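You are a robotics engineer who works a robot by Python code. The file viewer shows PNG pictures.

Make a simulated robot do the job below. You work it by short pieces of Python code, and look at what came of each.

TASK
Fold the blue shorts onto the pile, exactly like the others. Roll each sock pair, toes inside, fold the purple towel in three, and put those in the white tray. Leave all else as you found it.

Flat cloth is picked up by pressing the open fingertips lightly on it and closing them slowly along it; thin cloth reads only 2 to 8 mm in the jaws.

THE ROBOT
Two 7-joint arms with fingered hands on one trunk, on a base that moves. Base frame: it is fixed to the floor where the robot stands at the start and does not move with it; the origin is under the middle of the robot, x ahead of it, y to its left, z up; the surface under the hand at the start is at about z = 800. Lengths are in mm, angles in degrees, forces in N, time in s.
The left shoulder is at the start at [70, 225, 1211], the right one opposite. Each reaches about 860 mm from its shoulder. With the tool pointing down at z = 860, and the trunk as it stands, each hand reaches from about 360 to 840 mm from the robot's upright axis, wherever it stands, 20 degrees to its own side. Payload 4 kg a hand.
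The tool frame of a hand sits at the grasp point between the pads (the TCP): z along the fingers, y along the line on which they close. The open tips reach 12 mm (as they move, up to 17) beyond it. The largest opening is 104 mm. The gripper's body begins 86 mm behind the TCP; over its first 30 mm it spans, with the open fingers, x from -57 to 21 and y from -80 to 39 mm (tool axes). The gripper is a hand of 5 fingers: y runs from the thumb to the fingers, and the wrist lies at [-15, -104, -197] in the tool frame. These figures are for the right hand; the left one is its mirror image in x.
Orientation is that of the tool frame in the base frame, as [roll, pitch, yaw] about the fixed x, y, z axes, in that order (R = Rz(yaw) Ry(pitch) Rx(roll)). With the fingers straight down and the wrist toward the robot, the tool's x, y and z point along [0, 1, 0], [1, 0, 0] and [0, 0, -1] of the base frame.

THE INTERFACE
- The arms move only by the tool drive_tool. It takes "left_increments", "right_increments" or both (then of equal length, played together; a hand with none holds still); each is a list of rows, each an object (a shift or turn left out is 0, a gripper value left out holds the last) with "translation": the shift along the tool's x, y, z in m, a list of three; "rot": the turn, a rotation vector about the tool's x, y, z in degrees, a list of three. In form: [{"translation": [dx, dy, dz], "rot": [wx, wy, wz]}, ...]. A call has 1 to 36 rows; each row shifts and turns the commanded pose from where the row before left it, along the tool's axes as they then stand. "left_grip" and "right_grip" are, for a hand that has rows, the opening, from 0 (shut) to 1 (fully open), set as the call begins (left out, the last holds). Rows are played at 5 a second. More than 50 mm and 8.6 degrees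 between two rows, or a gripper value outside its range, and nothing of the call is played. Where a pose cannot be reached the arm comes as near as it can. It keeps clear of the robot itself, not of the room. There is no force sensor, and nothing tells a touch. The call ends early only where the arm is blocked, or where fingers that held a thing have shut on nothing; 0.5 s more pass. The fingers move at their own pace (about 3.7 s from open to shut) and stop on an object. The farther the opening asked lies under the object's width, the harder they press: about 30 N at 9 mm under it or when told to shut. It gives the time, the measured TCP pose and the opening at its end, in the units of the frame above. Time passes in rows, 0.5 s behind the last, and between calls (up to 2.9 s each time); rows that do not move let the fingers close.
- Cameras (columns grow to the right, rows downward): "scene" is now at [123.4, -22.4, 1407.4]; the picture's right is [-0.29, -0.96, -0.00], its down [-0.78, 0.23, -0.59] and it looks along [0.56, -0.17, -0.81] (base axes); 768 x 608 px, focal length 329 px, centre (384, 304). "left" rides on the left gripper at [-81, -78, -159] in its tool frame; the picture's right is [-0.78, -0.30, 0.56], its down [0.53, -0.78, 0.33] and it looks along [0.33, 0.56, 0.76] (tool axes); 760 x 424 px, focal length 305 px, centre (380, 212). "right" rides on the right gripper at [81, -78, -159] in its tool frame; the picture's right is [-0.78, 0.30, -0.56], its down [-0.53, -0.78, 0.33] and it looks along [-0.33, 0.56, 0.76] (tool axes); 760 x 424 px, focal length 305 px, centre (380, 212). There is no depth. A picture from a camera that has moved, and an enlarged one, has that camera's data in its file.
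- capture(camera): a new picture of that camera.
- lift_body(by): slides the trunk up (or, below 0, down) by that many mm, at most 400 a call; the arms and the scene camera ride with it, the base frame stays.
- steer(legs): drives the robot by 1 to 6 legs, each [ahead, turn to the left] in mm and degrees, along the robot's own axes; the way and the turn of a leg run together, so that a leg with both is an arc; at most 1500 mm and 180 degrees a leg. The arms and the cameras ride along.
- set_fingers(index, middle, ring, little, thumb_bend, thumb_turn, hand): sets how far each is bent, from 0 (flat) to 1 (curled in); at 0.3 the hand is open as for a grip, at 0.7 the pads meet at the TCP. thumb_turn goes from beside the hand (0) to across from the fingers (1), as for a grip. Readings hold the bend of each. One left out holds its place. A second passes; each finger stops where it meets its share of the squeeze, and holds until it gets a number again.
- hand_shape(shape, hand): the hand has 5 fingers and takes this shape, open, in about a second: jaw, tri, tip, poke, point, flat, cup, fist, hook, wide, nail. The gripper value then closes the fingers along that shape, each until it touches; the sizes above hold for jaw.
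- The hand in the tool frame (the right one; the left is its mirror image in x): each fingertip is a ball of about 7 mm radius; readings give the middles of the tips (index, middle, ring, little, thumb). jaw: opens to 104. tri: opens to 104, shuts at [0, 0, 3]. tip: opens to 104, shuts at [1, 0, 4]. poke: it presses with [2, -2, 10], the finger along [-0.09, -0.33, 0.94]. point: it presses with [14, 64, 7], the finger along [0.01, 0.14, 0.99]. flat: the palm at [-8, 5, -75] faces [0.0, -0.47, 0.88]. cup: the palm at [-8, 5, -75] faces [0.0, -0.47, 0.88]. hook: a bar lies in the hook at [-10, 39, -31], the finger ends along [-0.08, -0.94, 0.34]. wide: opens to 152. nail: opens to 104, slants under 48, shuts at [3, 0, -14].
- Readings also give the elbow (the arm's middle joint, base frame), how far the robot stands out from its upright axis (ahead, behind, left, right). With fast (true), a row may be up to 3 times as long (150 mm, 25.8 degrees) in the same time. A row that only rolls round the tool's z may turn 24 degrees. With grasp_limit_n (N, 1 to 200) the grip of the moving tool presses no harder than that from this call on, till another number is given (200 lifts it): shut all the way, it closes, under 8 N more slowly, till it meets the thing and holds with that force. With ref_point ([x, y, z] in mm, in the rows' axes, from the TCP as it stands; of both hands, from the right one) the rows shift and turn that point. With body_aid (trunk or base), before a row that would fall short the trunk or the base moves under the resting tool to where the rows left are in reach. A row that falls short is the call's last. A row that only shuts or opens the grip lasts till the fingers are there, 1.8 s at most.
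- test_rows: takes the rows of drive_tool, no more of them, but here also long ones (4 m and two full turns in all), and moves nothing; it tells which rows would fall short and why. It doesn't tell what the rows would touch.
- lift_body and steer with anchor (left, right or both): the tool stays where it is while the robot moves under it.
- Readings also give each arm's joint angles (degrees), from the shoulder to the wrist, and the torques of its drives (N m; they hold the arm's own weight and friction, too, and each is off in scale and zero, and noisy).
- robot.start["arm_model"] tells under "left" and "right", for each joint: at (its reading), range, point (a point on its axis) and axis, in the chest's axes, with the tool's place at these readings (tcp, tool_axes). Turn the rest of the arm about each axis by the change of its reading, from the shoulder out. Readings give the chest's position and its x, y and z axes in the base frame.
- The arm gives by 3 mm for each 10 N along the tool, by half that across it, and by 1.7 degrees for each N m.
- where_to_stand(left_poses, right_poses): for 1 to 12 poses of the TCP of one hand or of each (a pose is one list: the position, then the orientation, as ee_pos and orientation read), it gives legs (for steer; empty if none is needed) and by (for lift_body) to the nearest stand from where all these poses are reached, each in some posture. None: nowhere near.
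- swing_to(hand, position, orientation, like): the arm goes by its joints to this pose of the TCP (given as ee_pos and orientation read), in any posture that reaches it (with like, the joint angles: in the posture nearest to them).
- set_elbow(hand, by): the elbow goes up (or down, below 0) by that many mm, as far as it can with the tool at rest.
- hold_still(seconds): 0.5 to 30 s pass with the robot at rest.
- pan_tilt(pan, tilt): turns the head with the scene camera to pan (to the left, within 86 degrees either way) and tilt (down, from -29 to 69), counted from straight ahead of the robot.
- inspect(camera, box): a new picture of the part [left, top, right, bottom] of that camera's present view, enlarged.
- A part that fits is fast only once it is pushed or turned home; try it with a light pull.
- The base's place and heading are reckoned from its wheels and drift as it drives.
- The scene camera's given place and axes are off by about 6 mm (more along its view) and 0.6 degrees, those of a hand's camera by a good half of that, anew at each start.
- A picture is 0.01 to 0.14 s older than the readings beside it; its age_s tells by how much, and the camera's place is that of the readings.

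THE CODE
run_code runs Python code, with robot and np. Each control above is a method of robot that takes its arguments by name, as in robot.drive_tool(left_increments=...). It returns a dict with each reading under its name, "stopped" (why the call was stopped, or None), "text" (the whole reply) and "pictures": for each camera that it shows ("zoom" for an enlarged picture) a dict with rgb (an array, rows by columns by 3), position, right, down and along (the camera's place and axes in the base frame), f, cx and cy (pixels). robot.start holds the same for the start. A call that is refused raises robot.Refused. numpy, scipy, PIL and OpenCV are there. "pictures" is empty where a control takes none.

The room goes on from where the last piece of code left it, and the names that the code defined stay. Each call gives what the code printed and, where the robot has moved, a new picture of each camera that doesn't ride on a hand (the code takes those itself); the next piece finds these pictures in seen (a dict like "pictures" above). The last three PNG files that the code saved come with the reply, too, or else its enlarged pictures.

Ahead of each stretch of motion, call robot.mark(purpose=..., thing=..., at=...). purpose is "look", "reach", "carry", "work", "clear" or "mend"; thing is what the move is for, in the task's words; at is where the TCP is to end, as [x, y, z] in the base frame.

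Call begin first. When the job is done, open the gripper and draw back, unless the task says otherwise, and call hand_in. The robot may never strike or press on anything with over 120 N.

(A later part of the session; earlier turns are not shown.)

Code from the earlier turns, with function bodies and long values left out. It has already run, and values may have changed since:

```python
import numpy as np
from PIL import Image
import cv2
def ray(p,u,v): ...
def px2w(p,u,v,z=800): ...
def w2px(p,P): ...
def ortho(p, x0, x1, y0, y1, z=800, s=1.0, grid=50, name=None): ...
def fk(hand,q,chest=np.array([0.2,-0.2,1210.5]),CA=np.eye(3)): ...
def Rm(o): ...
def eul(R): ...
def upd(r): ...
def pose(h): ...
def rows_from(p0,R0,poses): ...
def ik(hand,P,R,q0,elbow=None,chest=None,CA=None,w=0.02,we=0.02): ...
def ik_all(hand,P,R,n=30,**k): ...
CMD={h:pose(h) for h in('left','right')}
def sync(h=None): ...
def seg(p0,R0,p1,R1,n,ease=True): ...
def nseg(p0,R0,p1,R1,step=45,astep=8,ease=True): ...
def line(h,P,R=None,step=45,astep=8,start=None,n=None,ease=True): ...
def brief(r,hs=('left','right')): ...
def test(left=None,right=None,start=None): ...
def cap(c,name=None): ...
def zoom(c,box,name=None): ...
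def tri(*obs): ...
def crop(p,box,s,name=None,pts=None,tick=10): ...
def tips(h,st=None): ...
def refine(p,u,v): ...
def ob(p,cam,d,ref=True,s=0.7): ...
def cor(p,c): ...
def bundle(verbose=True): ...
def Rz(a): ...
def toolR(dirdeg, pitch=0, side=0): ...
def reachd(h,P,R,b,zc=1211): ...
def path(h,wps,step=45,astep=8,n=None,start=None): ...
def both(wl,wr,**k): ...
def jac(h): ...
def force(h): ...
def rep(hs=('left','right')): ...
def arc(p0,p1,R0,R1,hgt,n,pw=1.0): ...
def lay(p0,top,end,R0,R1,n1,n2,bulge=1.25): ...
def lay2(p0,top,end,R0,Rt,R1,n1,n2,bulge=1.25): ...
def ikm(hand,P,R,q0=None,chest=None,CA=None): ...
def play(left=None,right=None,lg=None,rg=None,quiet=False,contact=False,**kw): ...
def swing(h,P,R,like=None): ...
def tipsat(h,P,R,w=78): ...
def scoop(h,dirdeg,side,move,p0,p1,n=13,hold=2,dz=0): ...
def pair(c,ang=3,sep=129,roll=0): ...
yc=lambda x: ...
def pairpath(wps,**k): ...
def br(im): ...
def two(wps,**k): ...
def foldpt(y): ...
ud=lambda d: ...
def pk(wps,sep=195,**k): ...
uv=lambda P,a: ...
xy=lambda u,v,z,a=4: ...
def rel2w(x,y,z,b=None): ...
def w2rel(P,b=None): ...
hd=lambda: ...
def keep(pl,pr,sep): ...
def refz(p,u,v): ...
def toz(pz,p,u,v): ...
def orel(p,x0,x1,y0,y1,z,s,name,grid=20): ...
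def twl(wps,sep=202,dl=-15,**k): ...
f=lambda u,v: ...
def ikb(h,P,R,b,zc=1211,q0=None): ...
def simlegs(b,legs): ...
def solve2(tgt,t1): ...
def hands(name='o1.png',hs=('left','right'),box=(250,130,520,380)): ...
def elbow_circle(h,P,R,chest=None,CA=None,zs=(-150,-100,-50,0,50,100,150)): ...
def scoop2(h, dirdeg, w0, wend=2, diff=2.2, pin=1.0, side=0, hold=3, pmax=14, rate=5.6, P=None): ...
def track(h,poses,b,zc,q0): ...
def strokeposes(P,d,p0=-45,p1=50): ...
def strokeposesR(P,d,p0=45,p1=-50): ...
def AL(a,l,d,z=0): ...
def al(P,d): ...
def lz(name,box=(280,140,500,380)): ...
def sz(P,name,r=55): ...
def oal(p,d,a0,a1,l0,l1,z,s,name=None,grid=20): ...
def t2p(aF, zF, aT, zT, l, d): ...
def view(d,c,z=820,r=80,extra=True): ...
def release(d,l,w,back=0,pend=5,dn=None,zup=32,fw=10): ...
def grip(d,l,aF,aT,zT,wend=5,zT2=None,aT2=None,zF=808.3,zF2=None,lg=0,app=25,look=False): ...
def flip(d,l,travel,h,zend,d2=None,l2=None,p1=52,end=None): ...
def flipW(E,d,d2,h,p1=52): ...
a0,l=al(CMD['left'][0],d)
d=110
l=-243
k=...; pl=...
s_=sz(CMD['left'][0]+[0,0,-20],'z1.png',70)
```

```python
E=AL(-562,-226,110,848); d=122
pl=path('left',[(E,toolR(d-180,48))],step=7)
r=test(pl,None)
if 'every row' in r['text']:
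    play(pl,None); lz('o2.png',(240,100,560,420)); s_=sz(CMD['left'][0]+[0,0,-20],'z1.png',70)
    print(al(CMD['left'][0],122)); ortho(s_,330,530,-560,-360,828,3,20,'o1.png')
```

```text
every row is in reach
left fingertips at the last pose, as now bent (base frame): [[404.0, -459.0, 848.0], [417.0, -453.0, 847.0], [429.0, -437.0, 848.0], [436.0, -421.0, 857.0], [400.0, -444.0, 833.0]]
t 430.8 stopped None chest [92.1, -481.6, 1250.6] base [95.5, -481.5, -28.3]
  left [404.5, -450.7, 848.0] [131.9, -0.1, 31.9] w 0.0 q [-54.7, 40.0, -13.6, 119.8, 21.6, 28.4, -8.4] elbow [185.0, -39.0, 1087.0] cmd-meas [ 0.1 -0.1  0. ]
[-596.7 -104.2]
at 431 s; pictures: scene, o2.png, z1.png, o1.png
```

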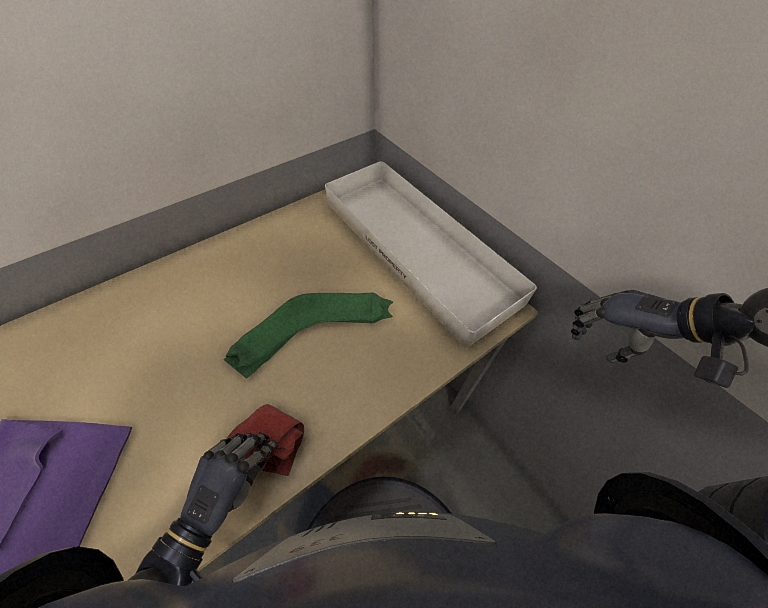

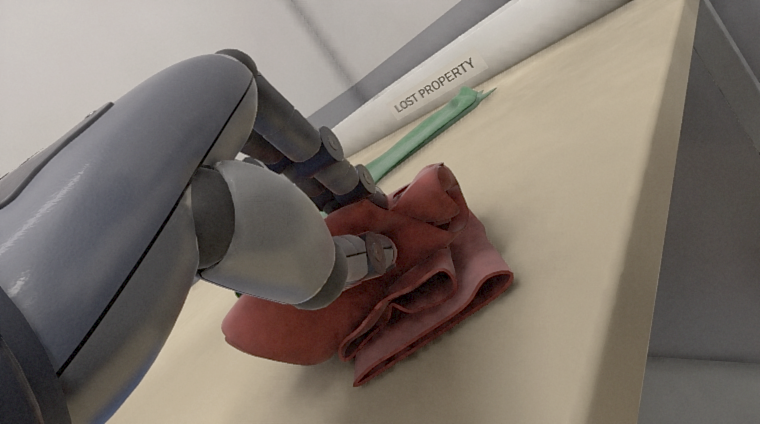

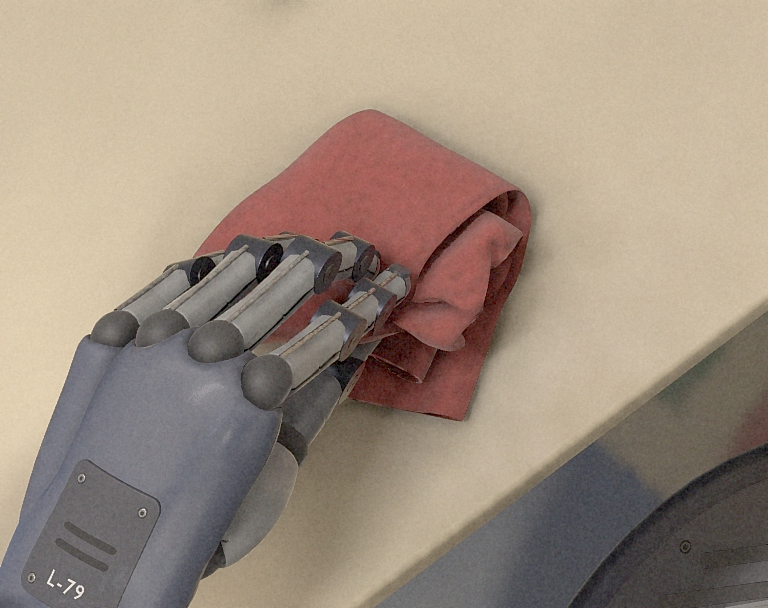

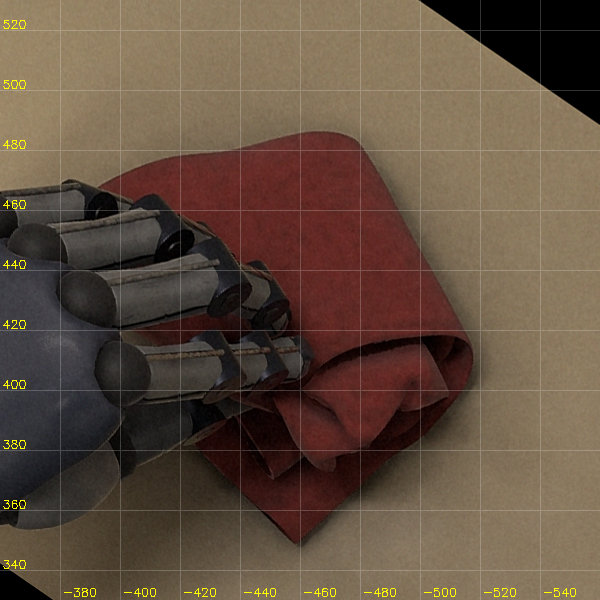

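```python
d=122; a0,l=al(CMD['left'][0],d); z=CMD['left'][0][2]
pl=line('left',AL(a0+9,l,d,z+13),toolR(d-180,45),n=4,ease=False)
pl+=path('left',[(AL(a0+16,l,d,z+32),toolR(d-180,32)),(np.array([470,-520,925.]),toolR(-80,10))],start=pl[-1],step=22,astep=8.4)
r=test(pl,None)
if 'every row' in r['text']:
    play(pl,None,lg=60/104)
    s_=sz(np.array([420,-460,825.]),'z1.png',70); ortho(s_,330,530,-560,-360,828,3,20,'o1.png')
    a=cap('left'); Image.fromarray(br(a['rgb'])).save('l.png')
```

```text
every row is in reach
left fingertips at the last pose, as now bent (base frame): [[465.0, -526.0, 921.0], [480.0, -524.0, 919.0], [497.0, -516.0, 924.0], [512.0, -511.0, 937.0], [468.0, -504.0, 918.0]]
t 437.6 stopped None chest [92.0, -481.4, 1251.0] base [95.5, -481.5, -28.3]
  left [470.2, -519.7, 925.2] [170.2, -0.1, 10.2] w 59.5 q [-6.6, 50.8, -18.2, 139.7, 49.0, -58.0, -4.2] elbow [374.0, -92.0, 1037.0] cmd-meas [-0.2 -0.3 -0.2]
at 438 s; pictures: scene, z1.png, o1.png, l.png
```

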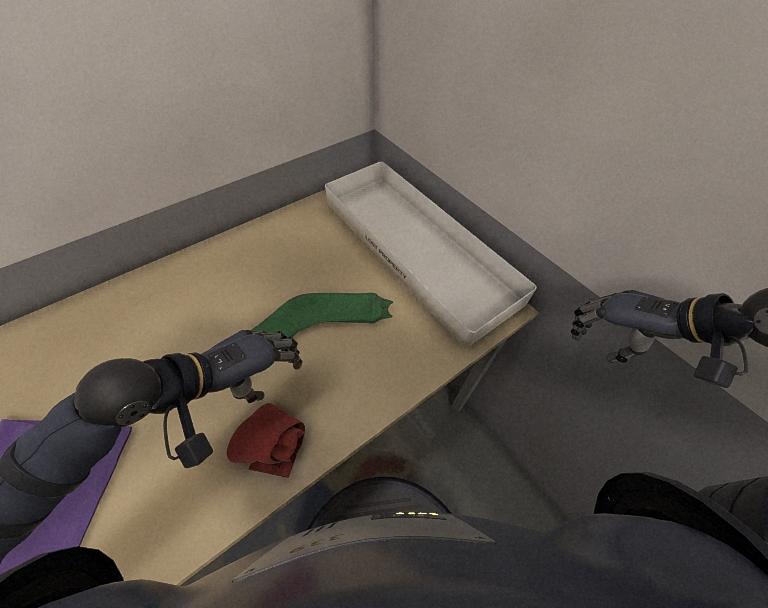

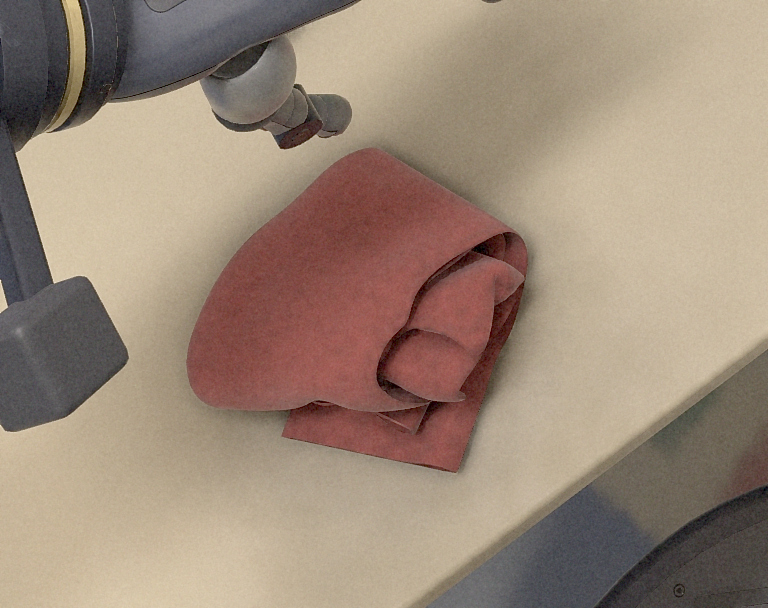

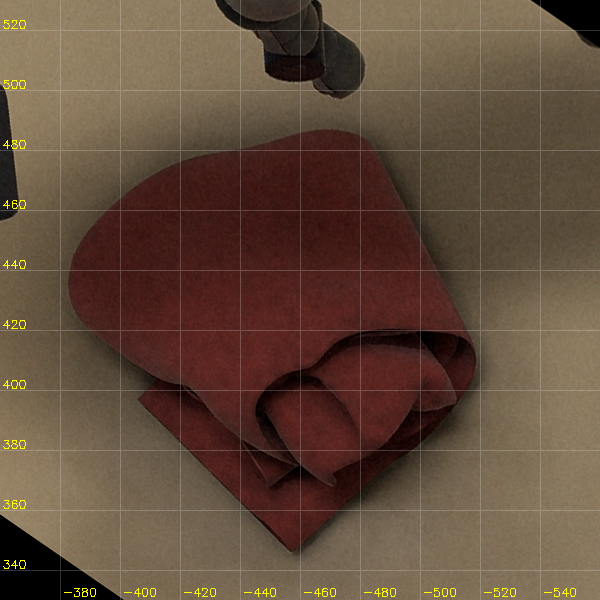

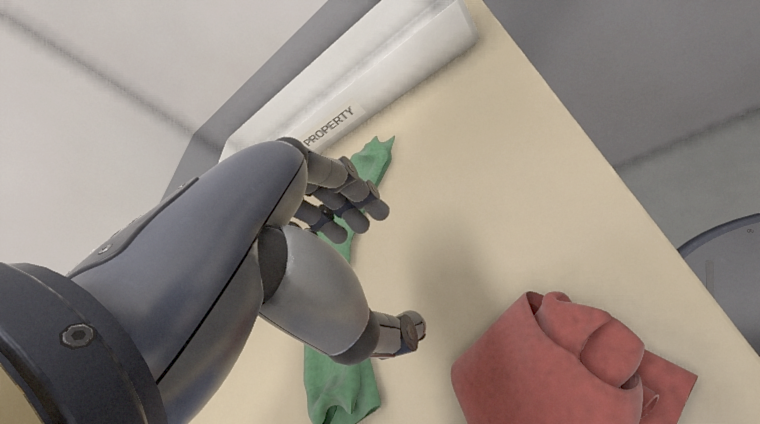

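```python
sg=cor(zoom('scene',[215,255,415,400]),'scene')
im=ortho(sg,480,740,-860,-400,805,2,0)
f_=im.astype(int); m=((f_[...,1]-f_[...,0]>8)&(f_[...,1]>f_[...,2])).astype(np.uint8)
m=cv2.morphologyEx(m,cv2.MORPH_OPEN,np.ones((3,3)))
ortho(sg,480,740,-860,-400,805,2,20,'o1.png')
a=cor(cap('left'),'left'); ortho(a,480,740,-860,-400,805,2,20,'o2.png')
```

```text
at 438 s; pictures: o1.png, o2.png
```

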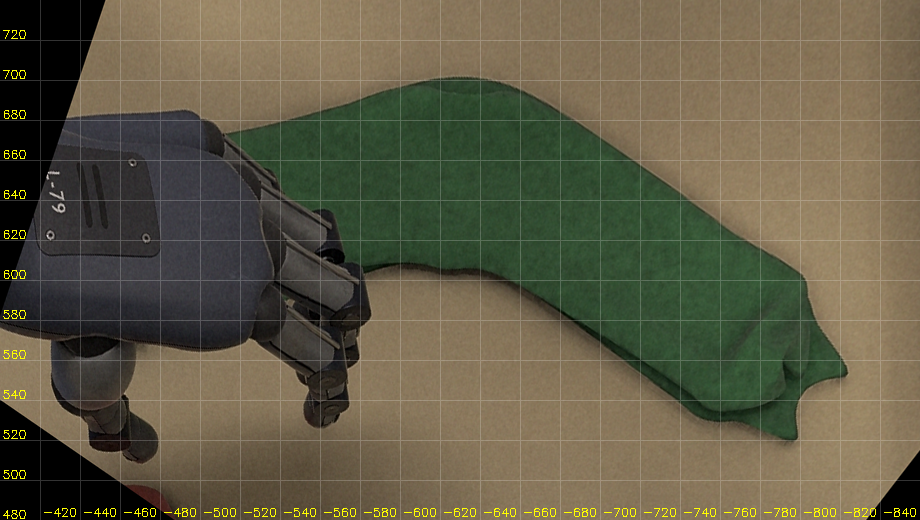

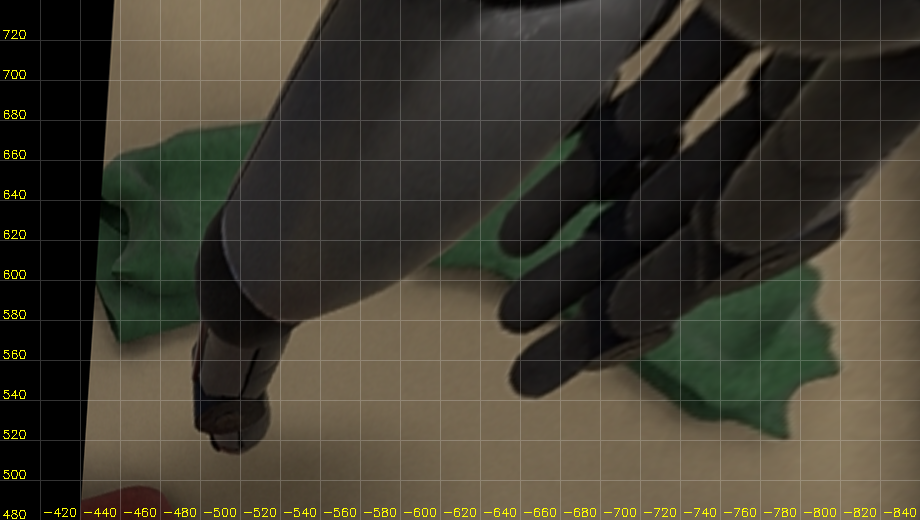

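```python
from matplotlib.path import Path as MPath
```

```text
Traceback (most recent call last):
  File "code180", line 1, in <module>
    from matplotlib.path import Path as MPath
ModuleNotFoundError: No module named 'matplotlib'
at 438 s; pictures: none, as the robot has not moved
```

```python
far=[(553,-823),(601,-801),(630,-752),(680,-682),(697,-650),(701,-628),(698,-600),(682,-550),(665,-495),(636,-437)]
near=[(567,-462),(580,-510),(600,-570),(607,-600),(603,-648),(577,-685),(531,-750),(520,-798)]
poly=np.array(far+near,np.float32)
G=np.array([(x,y) for x in np.arange(510,710,3.) for y in np.arange(-830,-430,3.) if cv2.pointPolygonTest(poly,(x,y),False)>=0])
u2=lambda a:np.array([np.cos(np.radians(a)),np.sin(np.radians(a))])
def foldsim(phis,L1,cs=(12,20,28,36,42),ov=4,verbose=False,G=G):
    P=G.copy(); pk=np.zeros(len(P),bool); lay=np.zeros(len(P),int); info=[]
    for k,ph in enumerate(phis):
        n=u2(ph); a=P@n
        q=a.min()+L1+cs[0] if k==0 else a[pk].max()-ov+cs[k]
        mv=(a<q)|pk; s=q-a[mv]
        P[mv]+=np.outer(s+np.maximum(s-cs[k],0),n); 
        lay[mv&~pk]=k+1; pk|=mv
        a=P[pk]@n; l=P[pk]@u2(ph+90); info.append((q,a.max()-a.min(),l.max()-l.min()))
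    return P,pk,lay,info
from scipy.optimize import minimize, differential_evolution
def cost(v,N,L1):
    P,pk,lay,info=foldsim([55]+list(v),L1)
    (cx,cy),(w,h),ang=cv2.minAreaRect(P[pk].astype(np.float32))
    return w+h+0.5*(info[-1][1]+info[-1][2])
for N,L1 in ((4,45),(4,35),(4,55),(5,35)):
    s=differential_evolution(cost,[(45,130)]*(N-1),args=(N,L1),seed=1,maxiter=25,popsize=10,tol=1e-3)
    P,pk,lay,info=foldsim([55]+list(s.x),L1); n=u2(s.x[-1])
    print(N,L1,s.x.round(),np.round(info).tolist(),cv2.minAreaRect(P[pk].astype(np.float32))[1],'tail',round((P[~pk]@n).max()-info[-1][0]) if (~pk).any() else None)
```

```text
4 45 [62. 69. 77.] [[-299.0, 45.0, 86.0], [-350.0, 47.0, 89.0], [-391.0, 43.0, 102.0], [-421.0, 41.0, 108.0]] (41.056880950927734, 107.88419342041016) tail 142
4 35 [58. 61. 63.] [[-309.0, 35.0, 84.0], [-303.0, 33.0, 86.0], [-291.0, 29.0, 89.0], [-274.0, 25.0, 97.0]] (25.2789249420166, 96.59806823730469) tail 168
4 55 [66. 78. 90.] [[-289.0, 55.0, 86.0], [-392.0, 60.0, 94.0], [-476.0, 58.0, 111.0], [-537.0, 58.0, 109.0]] (57.919166564941406, 109.19406127929688) tail 104
5 35 [ 55.  59.  81. 102.] [[-309.0, 35.0, 84.0], [-262.0, 31.0, 86.0], [-270.0, 33.0, 87.0], [-504.0, 52.0, 104.0], [-663.0, 54.0, 90.0]] (89.8491439819336, 53.90897750854492) tail 99
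at 438 s; pictures: none, as the robot has not moved
```

```python
def fs(phis,L1): return foldsim(phis,L1,cs=(10,16,22,27,32),ov=-7)
def cost(v,N,L1):
    P,pk,lay,info=fs([55]+list(v),L1)
    (cx,cy),(w,h),ang=cv2.minAreaRect(P.astype(np.float32))
    return w+h+0.3*(info[-1][1]+info[-1][2])
ims=[]
for N,L1 in ((4,40),(4,48),(4,56),(5,30)):
    s=differential_evolution(cost,[(45,130)]*(N-1),args=(N,L1),seed=1,maxiter=30,popsize=10,tol=1e-3)
    P,pk,lay,info=fs([55]+list(s.x),L1); n=u2(s.x[-1])
    print(N,L1,s.x.round(),np.round(info).tolist(),np.round(cv2.minAreaRect(P.astype(np.float32))[1]),'tail',round((P[~pk]@n).max()-info[-1][0]) if (~pk).any() else None)
    im=np.full((520,920,3),255,np.uint8); col=[(0,0,0),(255,0,0),(0,160,0),(0,0,255),(255,140,0),(200,0,200)]
    for Q in (G,):
        for q,k in zip(Q,lay): cv2.circle(im,(int((-400-q[1])*2),int((740-q[0])*2)),1,col[k],-1)
    for k in range(6):
        if (lay==k).sum()>3:
            H=cv2.convexHull(np.stack([(-400-P[lay==k,1])*2,(740-P[lay==k,0])*2+150],1).astype(np.int32)); cv2.polylines(im,[H],True,col[k],2)
    ims.append(im)
Image.fromarray(np.vstack([np.hstack(ims[:2]),np.hstack(ims[2:])])).resize((1380,780)).save('o1.png')
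```

```text
4 40 [ 54.  79. 103.] [[-306.0, 40.0, 85.0], [-229.0, 48.0, 86.0], [-496.0, 84.0, 115.0], [-661.0, 100.0, 95.0]] [ 95. 100.] tail 92
4 48 [ 59.  82. 105.] [[-298.0, 48.0, 86.0], [-290.0, 58.0, 87.0], [-519.0, 89.0, 115.0], [-652.0, 104.0, 92.0]] [ 92. 104.] tail 65
4 56 [ 64.  86. 108.] [[-290.0, 56.0, 86.0], [-344.0, 70.0, 93.0], [-542.0, 95.0, 112.0], [-647.0, 107.0, 100.0]] [100. 107.] tail 37
5 30 [ 60.  65.  86. 108.] [[-316.0, 30.0, 77.0], [-336.0, 40.0, 86.0], [-343.0, 48.0, 95.0], [-545.0, 80.0, 110.0], [-656.0, 91.0, 100.0]] [100.  91.] tail 45
at 438 s; pictures: o1.png
```

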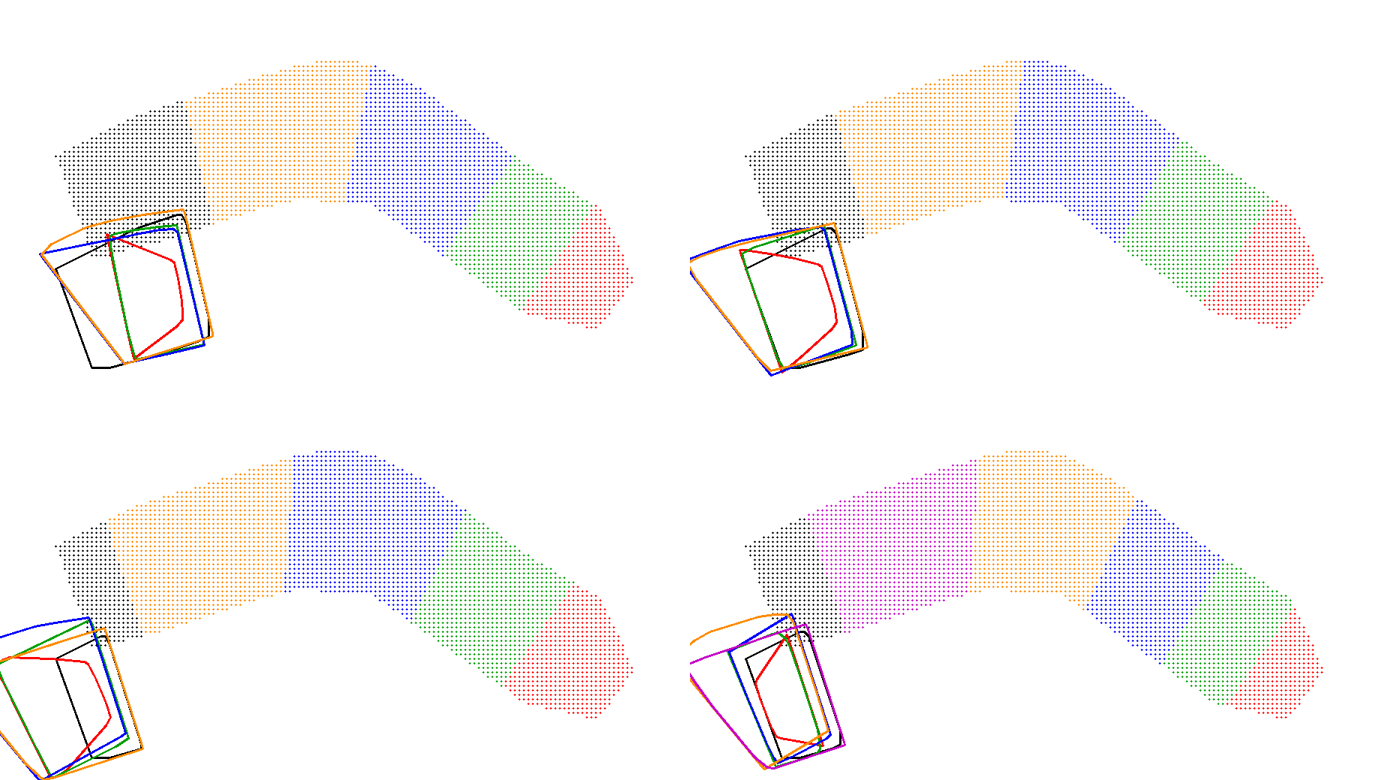

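```python
robot.mark(purpose='reach',thing='toes of the green sock pair',at=[545,-789,813])
d=55;l=-899
(p0,w0,pp)=t2p(-366,808.3,-299,812.5,l,d); print(w0,pp,p0[0])
pl=path('left',[(p0[0]+[10,70,85],toolR(d-180+8,0)),(p0[0]+[0,0,30],p0[1])],step=32)
r=test(pl+[p0],None)
if 'every row' in r['text']:
    play(pl,None,lg=w0/104)
    a=cor(cap('left','l.png'),'left'); oal(a,55,-400,-240,-990,-830,805,3,'o1.png')
```

```text
52.53151271943751 -3.5869821688746413 [ 545.6 -788.2  814.1]
every row is in reach
left fingertips at the last pose, as now bent (base frame): [[520.0, -815.0, 808.0], [533.0, -824.0, 808.0], [547.0, -834.0, 812.0], [557.0, -846.0, 824.0], [567.0, -757.0, 814.0]]
t 440.7 stopped None chest [92.3, -481.6, 1251.0] base [95.5, -481.5, -28.3]
  left [545.6, -788.3, 843.9] [-176.4, 0.1, -35.0] w 52.5 q [49.4, 3.3, -52.3, 60.4, 66.8, -74.8, -58.6] elbow [490.0, -435.0, 1045.0] cmd-meas [-0.   0.1  0.2]
at 441 s; pictures: scene, l.png, o1.png
```

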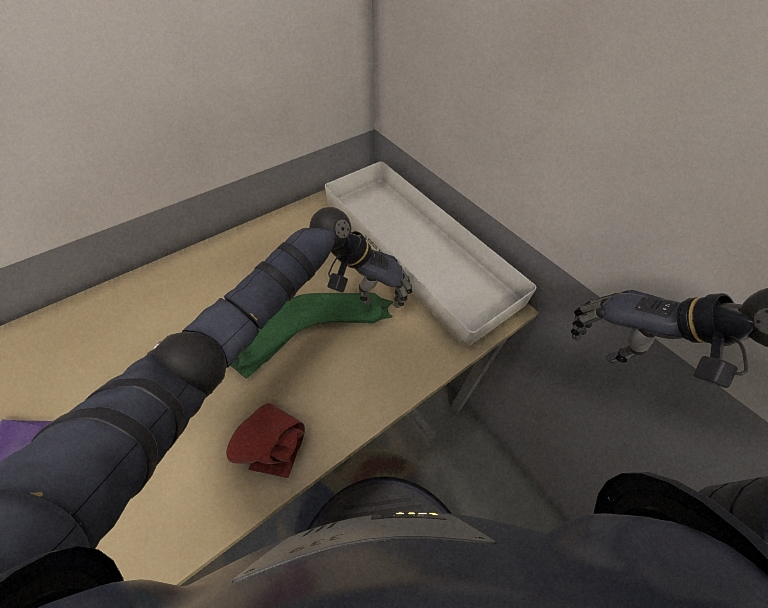

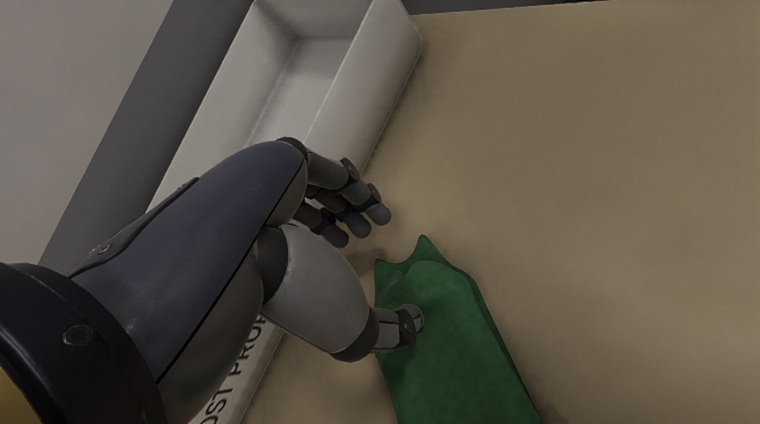

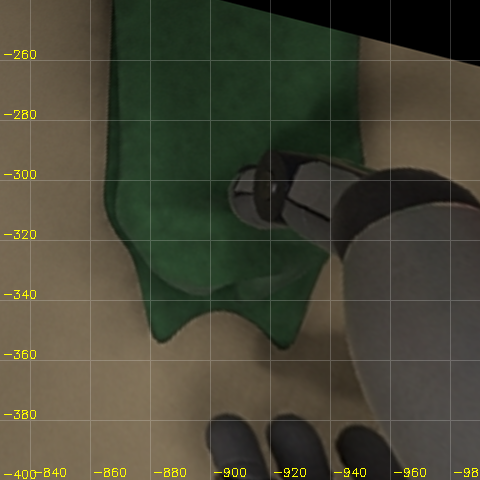

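```python
robot.mark(purpose='work',thing='roll the green sock pair from the toes',at=[580,-740,830])
if grip(d,l,-366,-299,812,wend=6,zF=807,app=18):
    lz('o1.png',(240,100,560,420)); a0=al(CMD['left'][0],d)[0]; print(a0)
    pl=flipW(AL(a0+42,l,d,831),55,55,846,52); k=int(len(pl)*0.5)
    r=test(pl,None)
    if 'every row' in r['text']:
        play(pl[:k],None); rep(('left',))
        lz('o2.png',(240,100,560,420)); s_=sz(CMD['left'][0]+[0,10,-25],'z1.png',40)
```

```text
w0 53 p -4
every row is in reach
left fingertips at the last pose, as now bent (base frame): [[535.0, -792.0, 801.0], [549.0, -802.0, 801.0], [563.0, -812.0, 805.0], [572.0, -825.0, 816.0], [578.0, -741.0, 819.0]]
left z [545.3, -788.5, 814.1] d [-0.2 -0.3  0.9] F [2.5 2.7 2.5] w 52.2 tips [[-5.9, 33.1, 4.0], [10.8, 33.1, 4.4], [-0.3, -33.8, 3.0]]
left z [559.3, -769.1, 813.5] d [0.6 0.4 0.4] F [1.5 2.5 2. ] w 0.0 tips [[-5.4, 3.8, 4.9], [12.1, 2.0, 4.4], [0.7, -10.5, 4.8]]
-309.8900550498645
left hand would fall short: row 11 (row 11: the arm is stretched; short by 3.0 mm and 2.0 degrees; the last pose is in reach with the trunk moved by -100.0 mm; with body_aid the robot looks for a place from which the rows are in reach)
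left fingertips at the last pose, as now bent (base frame): [[574.0, -736.0, 832.0], [589.0, -745.0, 830.0], [606.0, -751.0, 831.0], [623.0, -752.0, 840.0], [585.0, -733.0, 819.0]]
at 445 s; pictures: scene, o1.png
```

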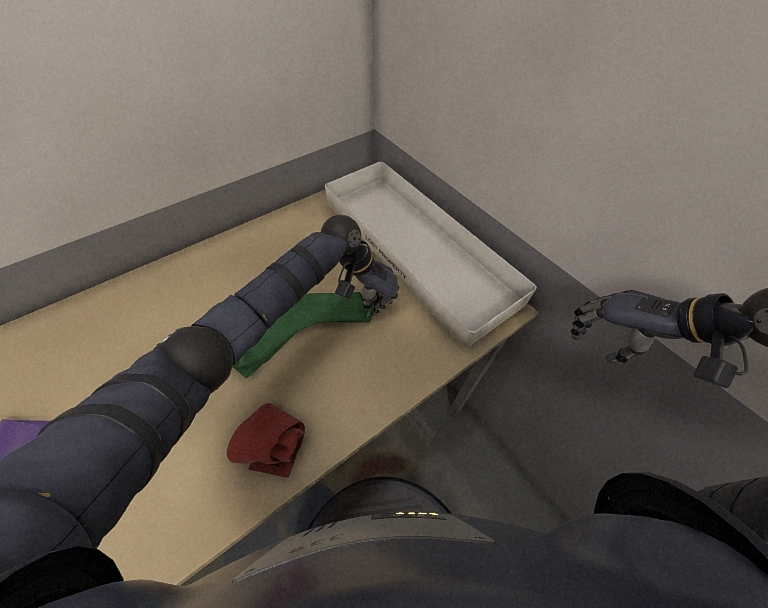

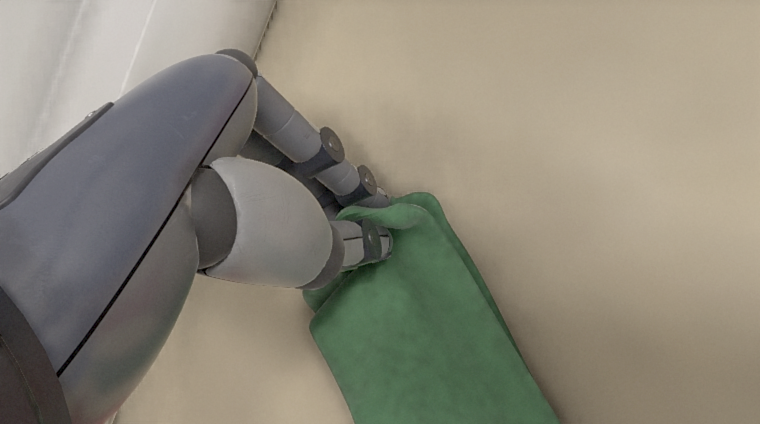

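```python
play(pl[:k],None)
keepcmd=CMD['left']
r=upd(robot.lift_body(by=-70,anchor='left')); sync(); brief(r); print(keepcmd[0])
lz('o2.png',(240,100,560,420)); s_=sz(CMD['left'][0]+[0,10,-25],'z1.png',40)
r=test(pl[k:],None)
```

```text
t 446.3 stopped None chest [92.3, -482.0, 1251.0] base [95.5, -481.5, -28.3]
  left [564.7, -761.7, 841.8] [163.7, 0.0, -34.9] w 0.0 q [42.3, 8.9, -40.0, 58.8, 82.8, -73.4, -77.1] elbow [483.0, -392.0, 1019.0] cmd-meas [-0.6 -0.1 -0.4]
t 447.8 stopped None chest [92.5, -481.9, 1181.1] base [95.5, -481.5, -28.3]
  left [564.9, -761.7, 842.8] [163.8, 0.0, -34.9] w 0.0 q [45.4, 11.6, -39.7, 69.0, 83.2, -77.4, -66.4] elbow [500.0, -383.0, 963.0] cmd-meas [0. 0. 0.]
  right [205.2, -995.8, 880.4] [179.8, 0.1, 97.0] w 43.8 q [90.0, 109.5, -111.3, 125.0, 94.6, -38.1, -28.0] elbow [-184.0, -949.0, 1174.0] cmd-meas [0. 0. 0.]
[ 564.1 -761.8  841.4]
every row is in reach
left fingertips at the last pose, as now bent (base frame): [[574.0, -736.0, 831.0], [588.0, -745.0, 828.0], [605.0, -751.0, 830.0], [622.0, -753.0, 839.0], [584.0, -733.0, 819.0]]
at 448 s; pictures: scene, o2.png, z1.png
```

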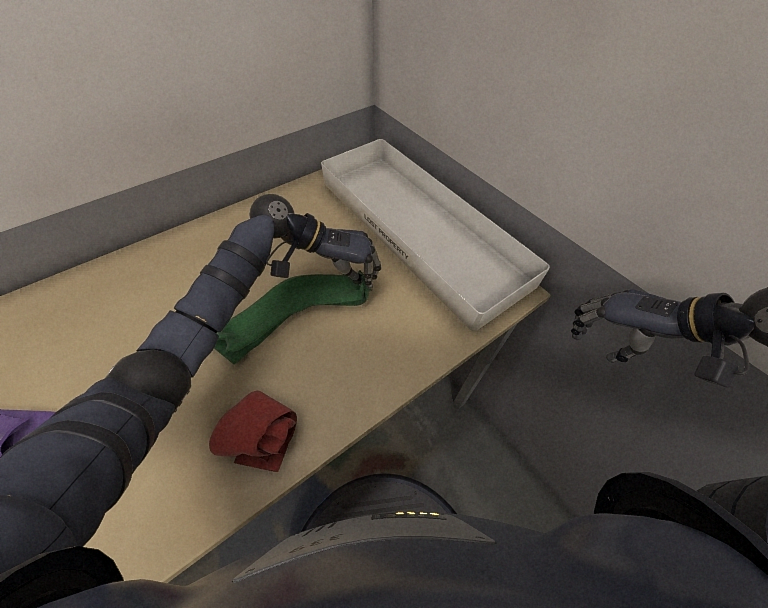

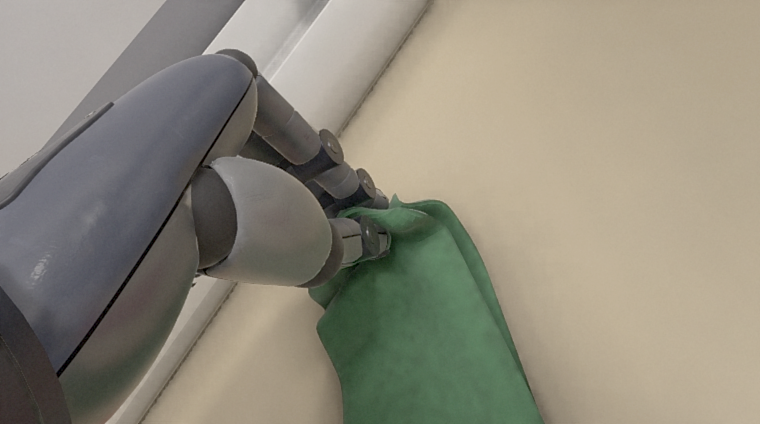

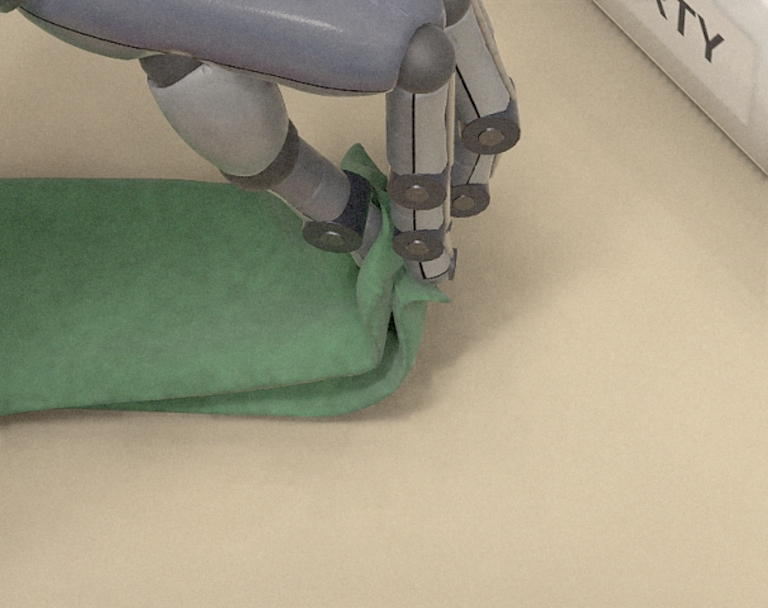

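```python
play(pl[k:],None)
lz('o2.png',(240,100,560,420)); s_=sz(CMD['left'][0]+[0,0,-15],'z1.png',40); oal(s_,55,-360,-200,-990,-830,818,3,'o1.png'); print(al(CMD['left'][0],55))
```

```text
t 449.6 stopped None chest [92.2, -481.6, 1181.3] base [95.5, -481.5, -28.3]
  left [582.4, -734.7, 830.0] [128.2, -0.1, -35.2] w 0.0 q [39.7, 8.0, -21.6, 43.6, 109.0, -88.1, -99.8] elbow [476.0, -388.0, 941.0] cmd-meas [ 0.4 -0.4  1. ]
[-267.9 -899. ]
at 450 s; pictures: scene, o2.png, z1.png, o1.png
```

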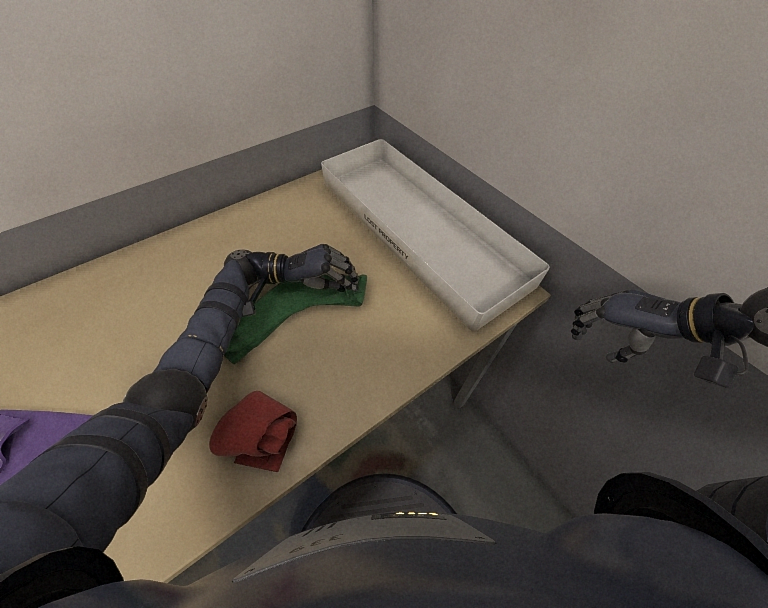

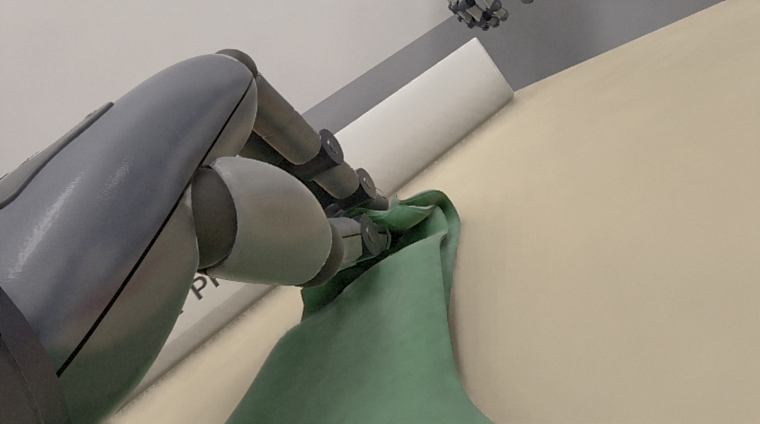

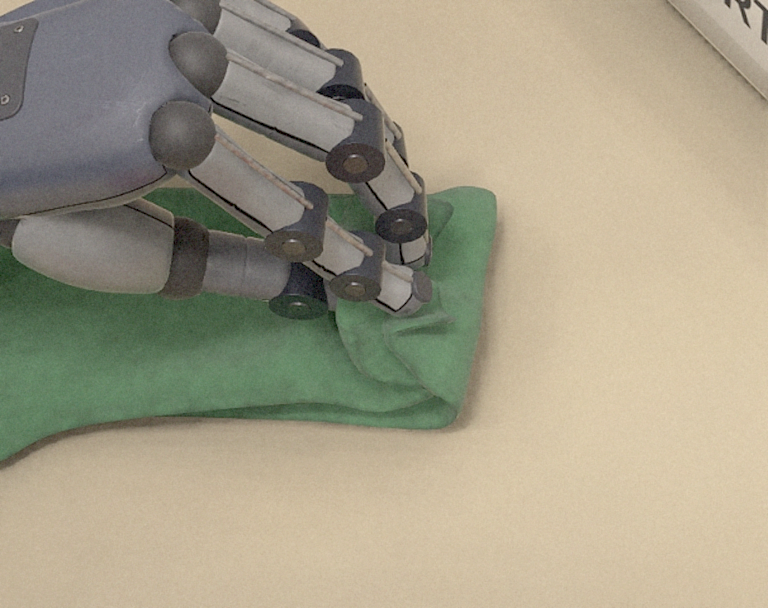

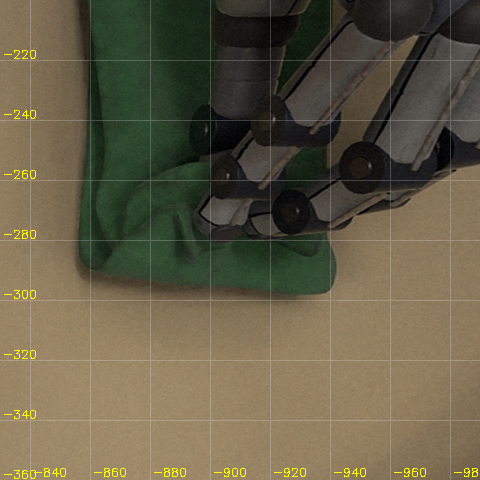

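```python
release(d,l,32,pend=0,zup=26,fw=6,back=10)
s_,za=view(d,AL(-270,-900,d,815),z=816)
```

```text
every row is in reach
left fingertips at the last pose, as now bent (base frame): [[571.0, -740.0, 852.0], [586.0, -748.0, 851.0], [601.0, -756.0, 856.0], [612.0, -766.0, 868.0], [585.0, -732.0, 852.0]]
t 452.8 stopped None chest [92.4, -481.6, 1180.9] base [95.5, -481.5, -28.3]
  left [577.9, -739.9, 855.8] [-179.8, 0.0, -35.0] w 32.0 q [51.9, 13.1, -46.9, 73.5, 74.3, -83.2, -55.2] elbow [522.0, -387.0, 991.0] cmd-meas [ 1.2 -0.4  1.2]
at 453 s; pictures: scene, o1.png, z1.png, z2.png
```

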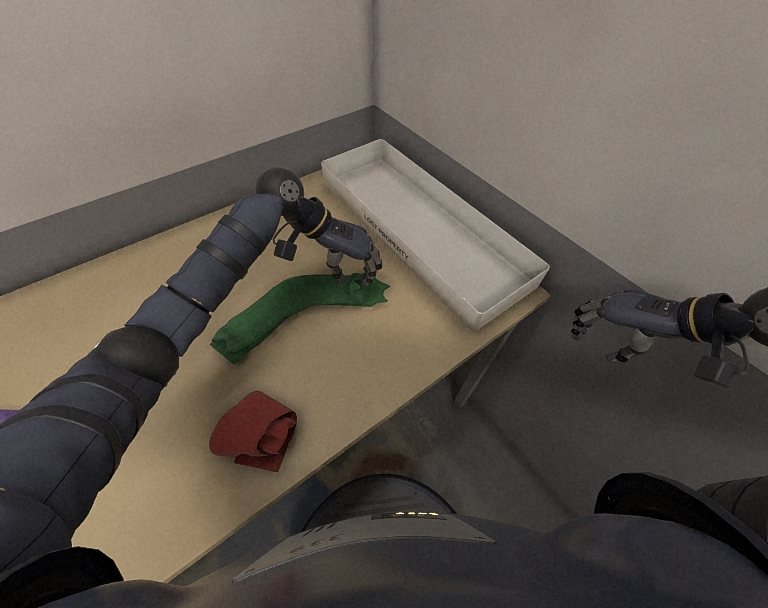

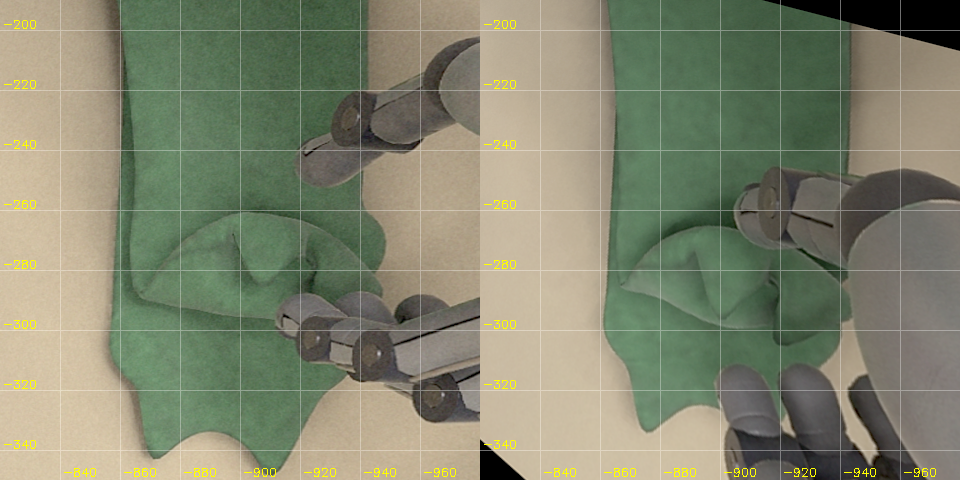

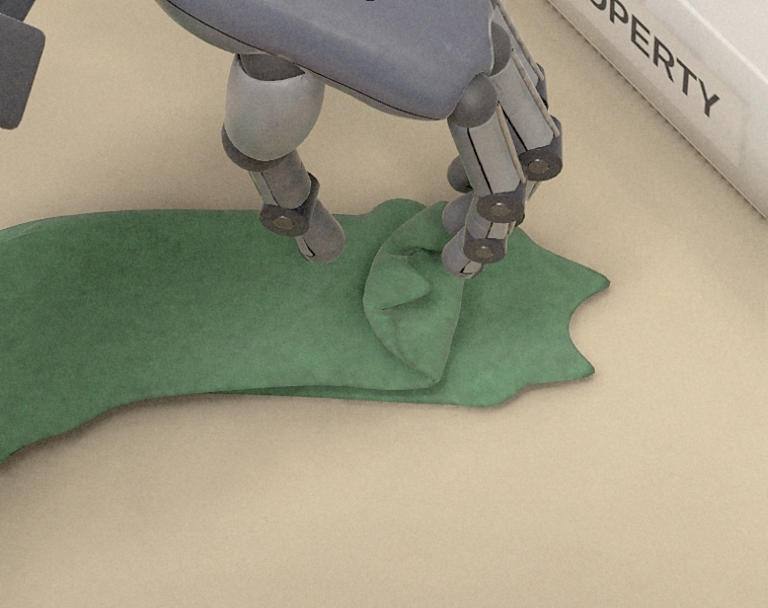

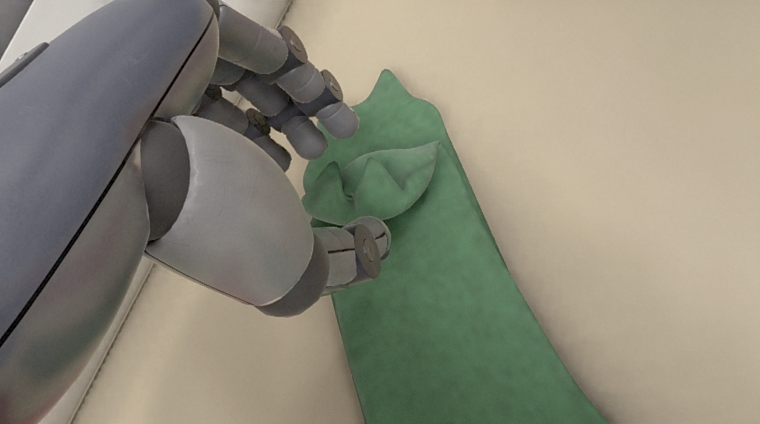

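```python
robot.mark(purpose='mend',thing='first turn of the green sock roll',at=[598,-705,833])
d=55;l=-893
if grip(d,l,-356,-276,815,wend=7,zF=807.3,app=24):
    lz('o1.png',(240,100,560,420)); a0=al(CMD['left'][0],d)[0]; print(a0)
    pl=flipW(AL(a0+54,l,d,832),55,55,850,52); k=int(len(pl)*0.5)
    r=test(pl,None)
    if 'every row' in r['text']:
        play(pl,None); rep(('left',))
        lz('o2.png',(240,100,560,420)); s_=sz(CMD['left'][0]+[0,0,-15],'z1.png',40); oal(s_,55,-320,-160,-980,-820,818,3,'o1.png'); print(al(CMD['left'][0],55))
```

```text
w0 66 p -5
every row is in reach
left fingertips at the last pose, as now bent (base frame): [[549.0, -760.0, 801.0], [563.0, -770.0, 801.0], [576.0, -781.0, 804.0], [585.0, -794.0, 815.0], [579.0, -728.0, 819.0]]
left z [548.5, -771.6, 815.7] d [-1.5 -0.3  0.9] F [1.  4.1 5.4] w 64.8 tips [[-6.3, 39.3, 3.6], [12.1, 40.0, 4.8], [-0.1, -40.9, 3.6]]
left z [564.9, -748.0, 815.0] d [-1.8 -0.4  0.4] F [-1.1  3.2  5.2] w 0.0 tips [[-6.7, 7.5, 4.7], [11.1, 3.4, 5.9], [-0.2, -13.7, 4.0]]
-287.4094472784601
every row is in reach
left fingertips at the last pose, as now bent (base frame): [[587.0, -705.0, 832.0], [602.0, -714.0, 830.0], [619.0, -720.0, 830.0], [637.0, -721.0, 840.0], [601.0, -699.0, 817.0]]
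t 460.7 stopped None chest [92.4, -481.8, 1180.9] base [95.5, -481.5, -28.3]
  left [596.6, -703.0, 830.8] [128.1, 0.1, -35.0] w 0.0 q [38.8, 11.5, -20.8, 45.1, 110.7, -90.5, -99.4] elbow [480.0, -367.0, 940.0] cmd-meas [ 1.  -0.4  1.2]
left z [596.6, -703.0, 830.8] d [-1.   0.4 -1.2] F [ 3.2 -3.1 -1.6] w 0.0 tips [[-7.6, 5.0, 4.5], [10.2, 4.2, 5.7], [1.6, -10.2, 4.4]]
[-233.4 -893. ]
at 461 s; pictures: scene, o2.png, z1.png, o1.png
```

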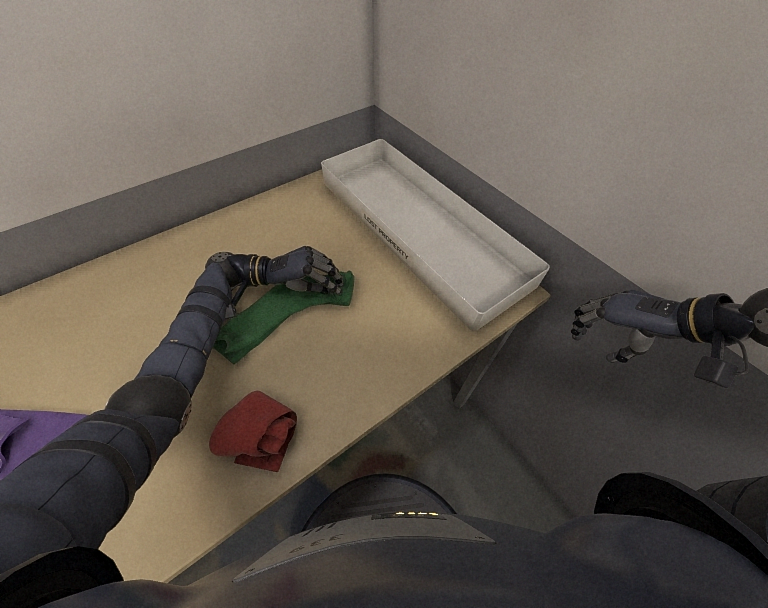

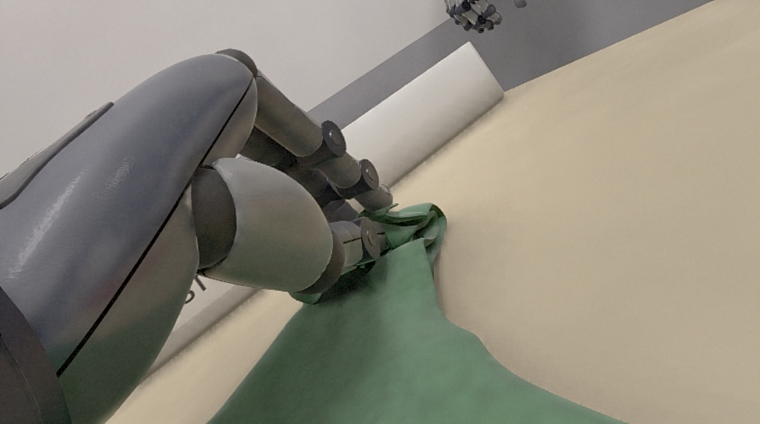

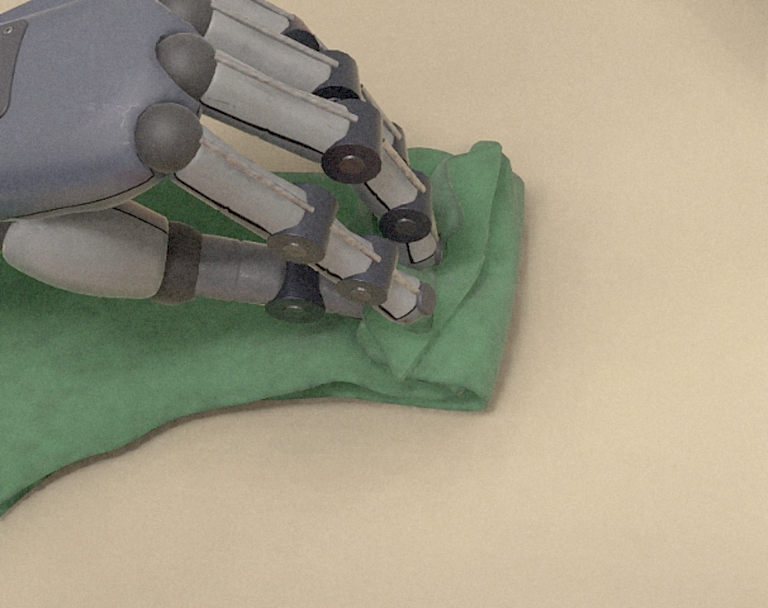

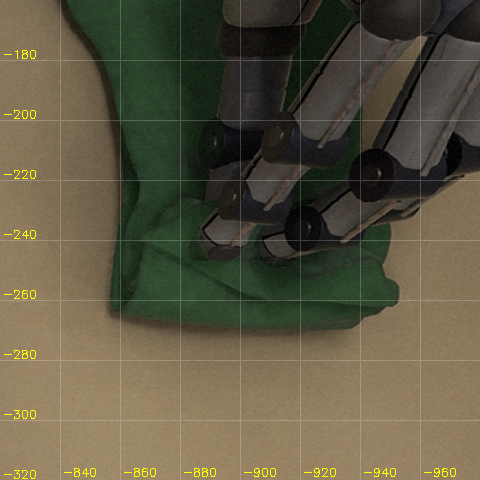

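```python
s_=sz(CMD['left'][0]+[0,-12,-10],'z1.png',22)
lz('o2.png',(370,170,480,280))
```

```text
at 461 s; pictures: z1.png, o2.png
```

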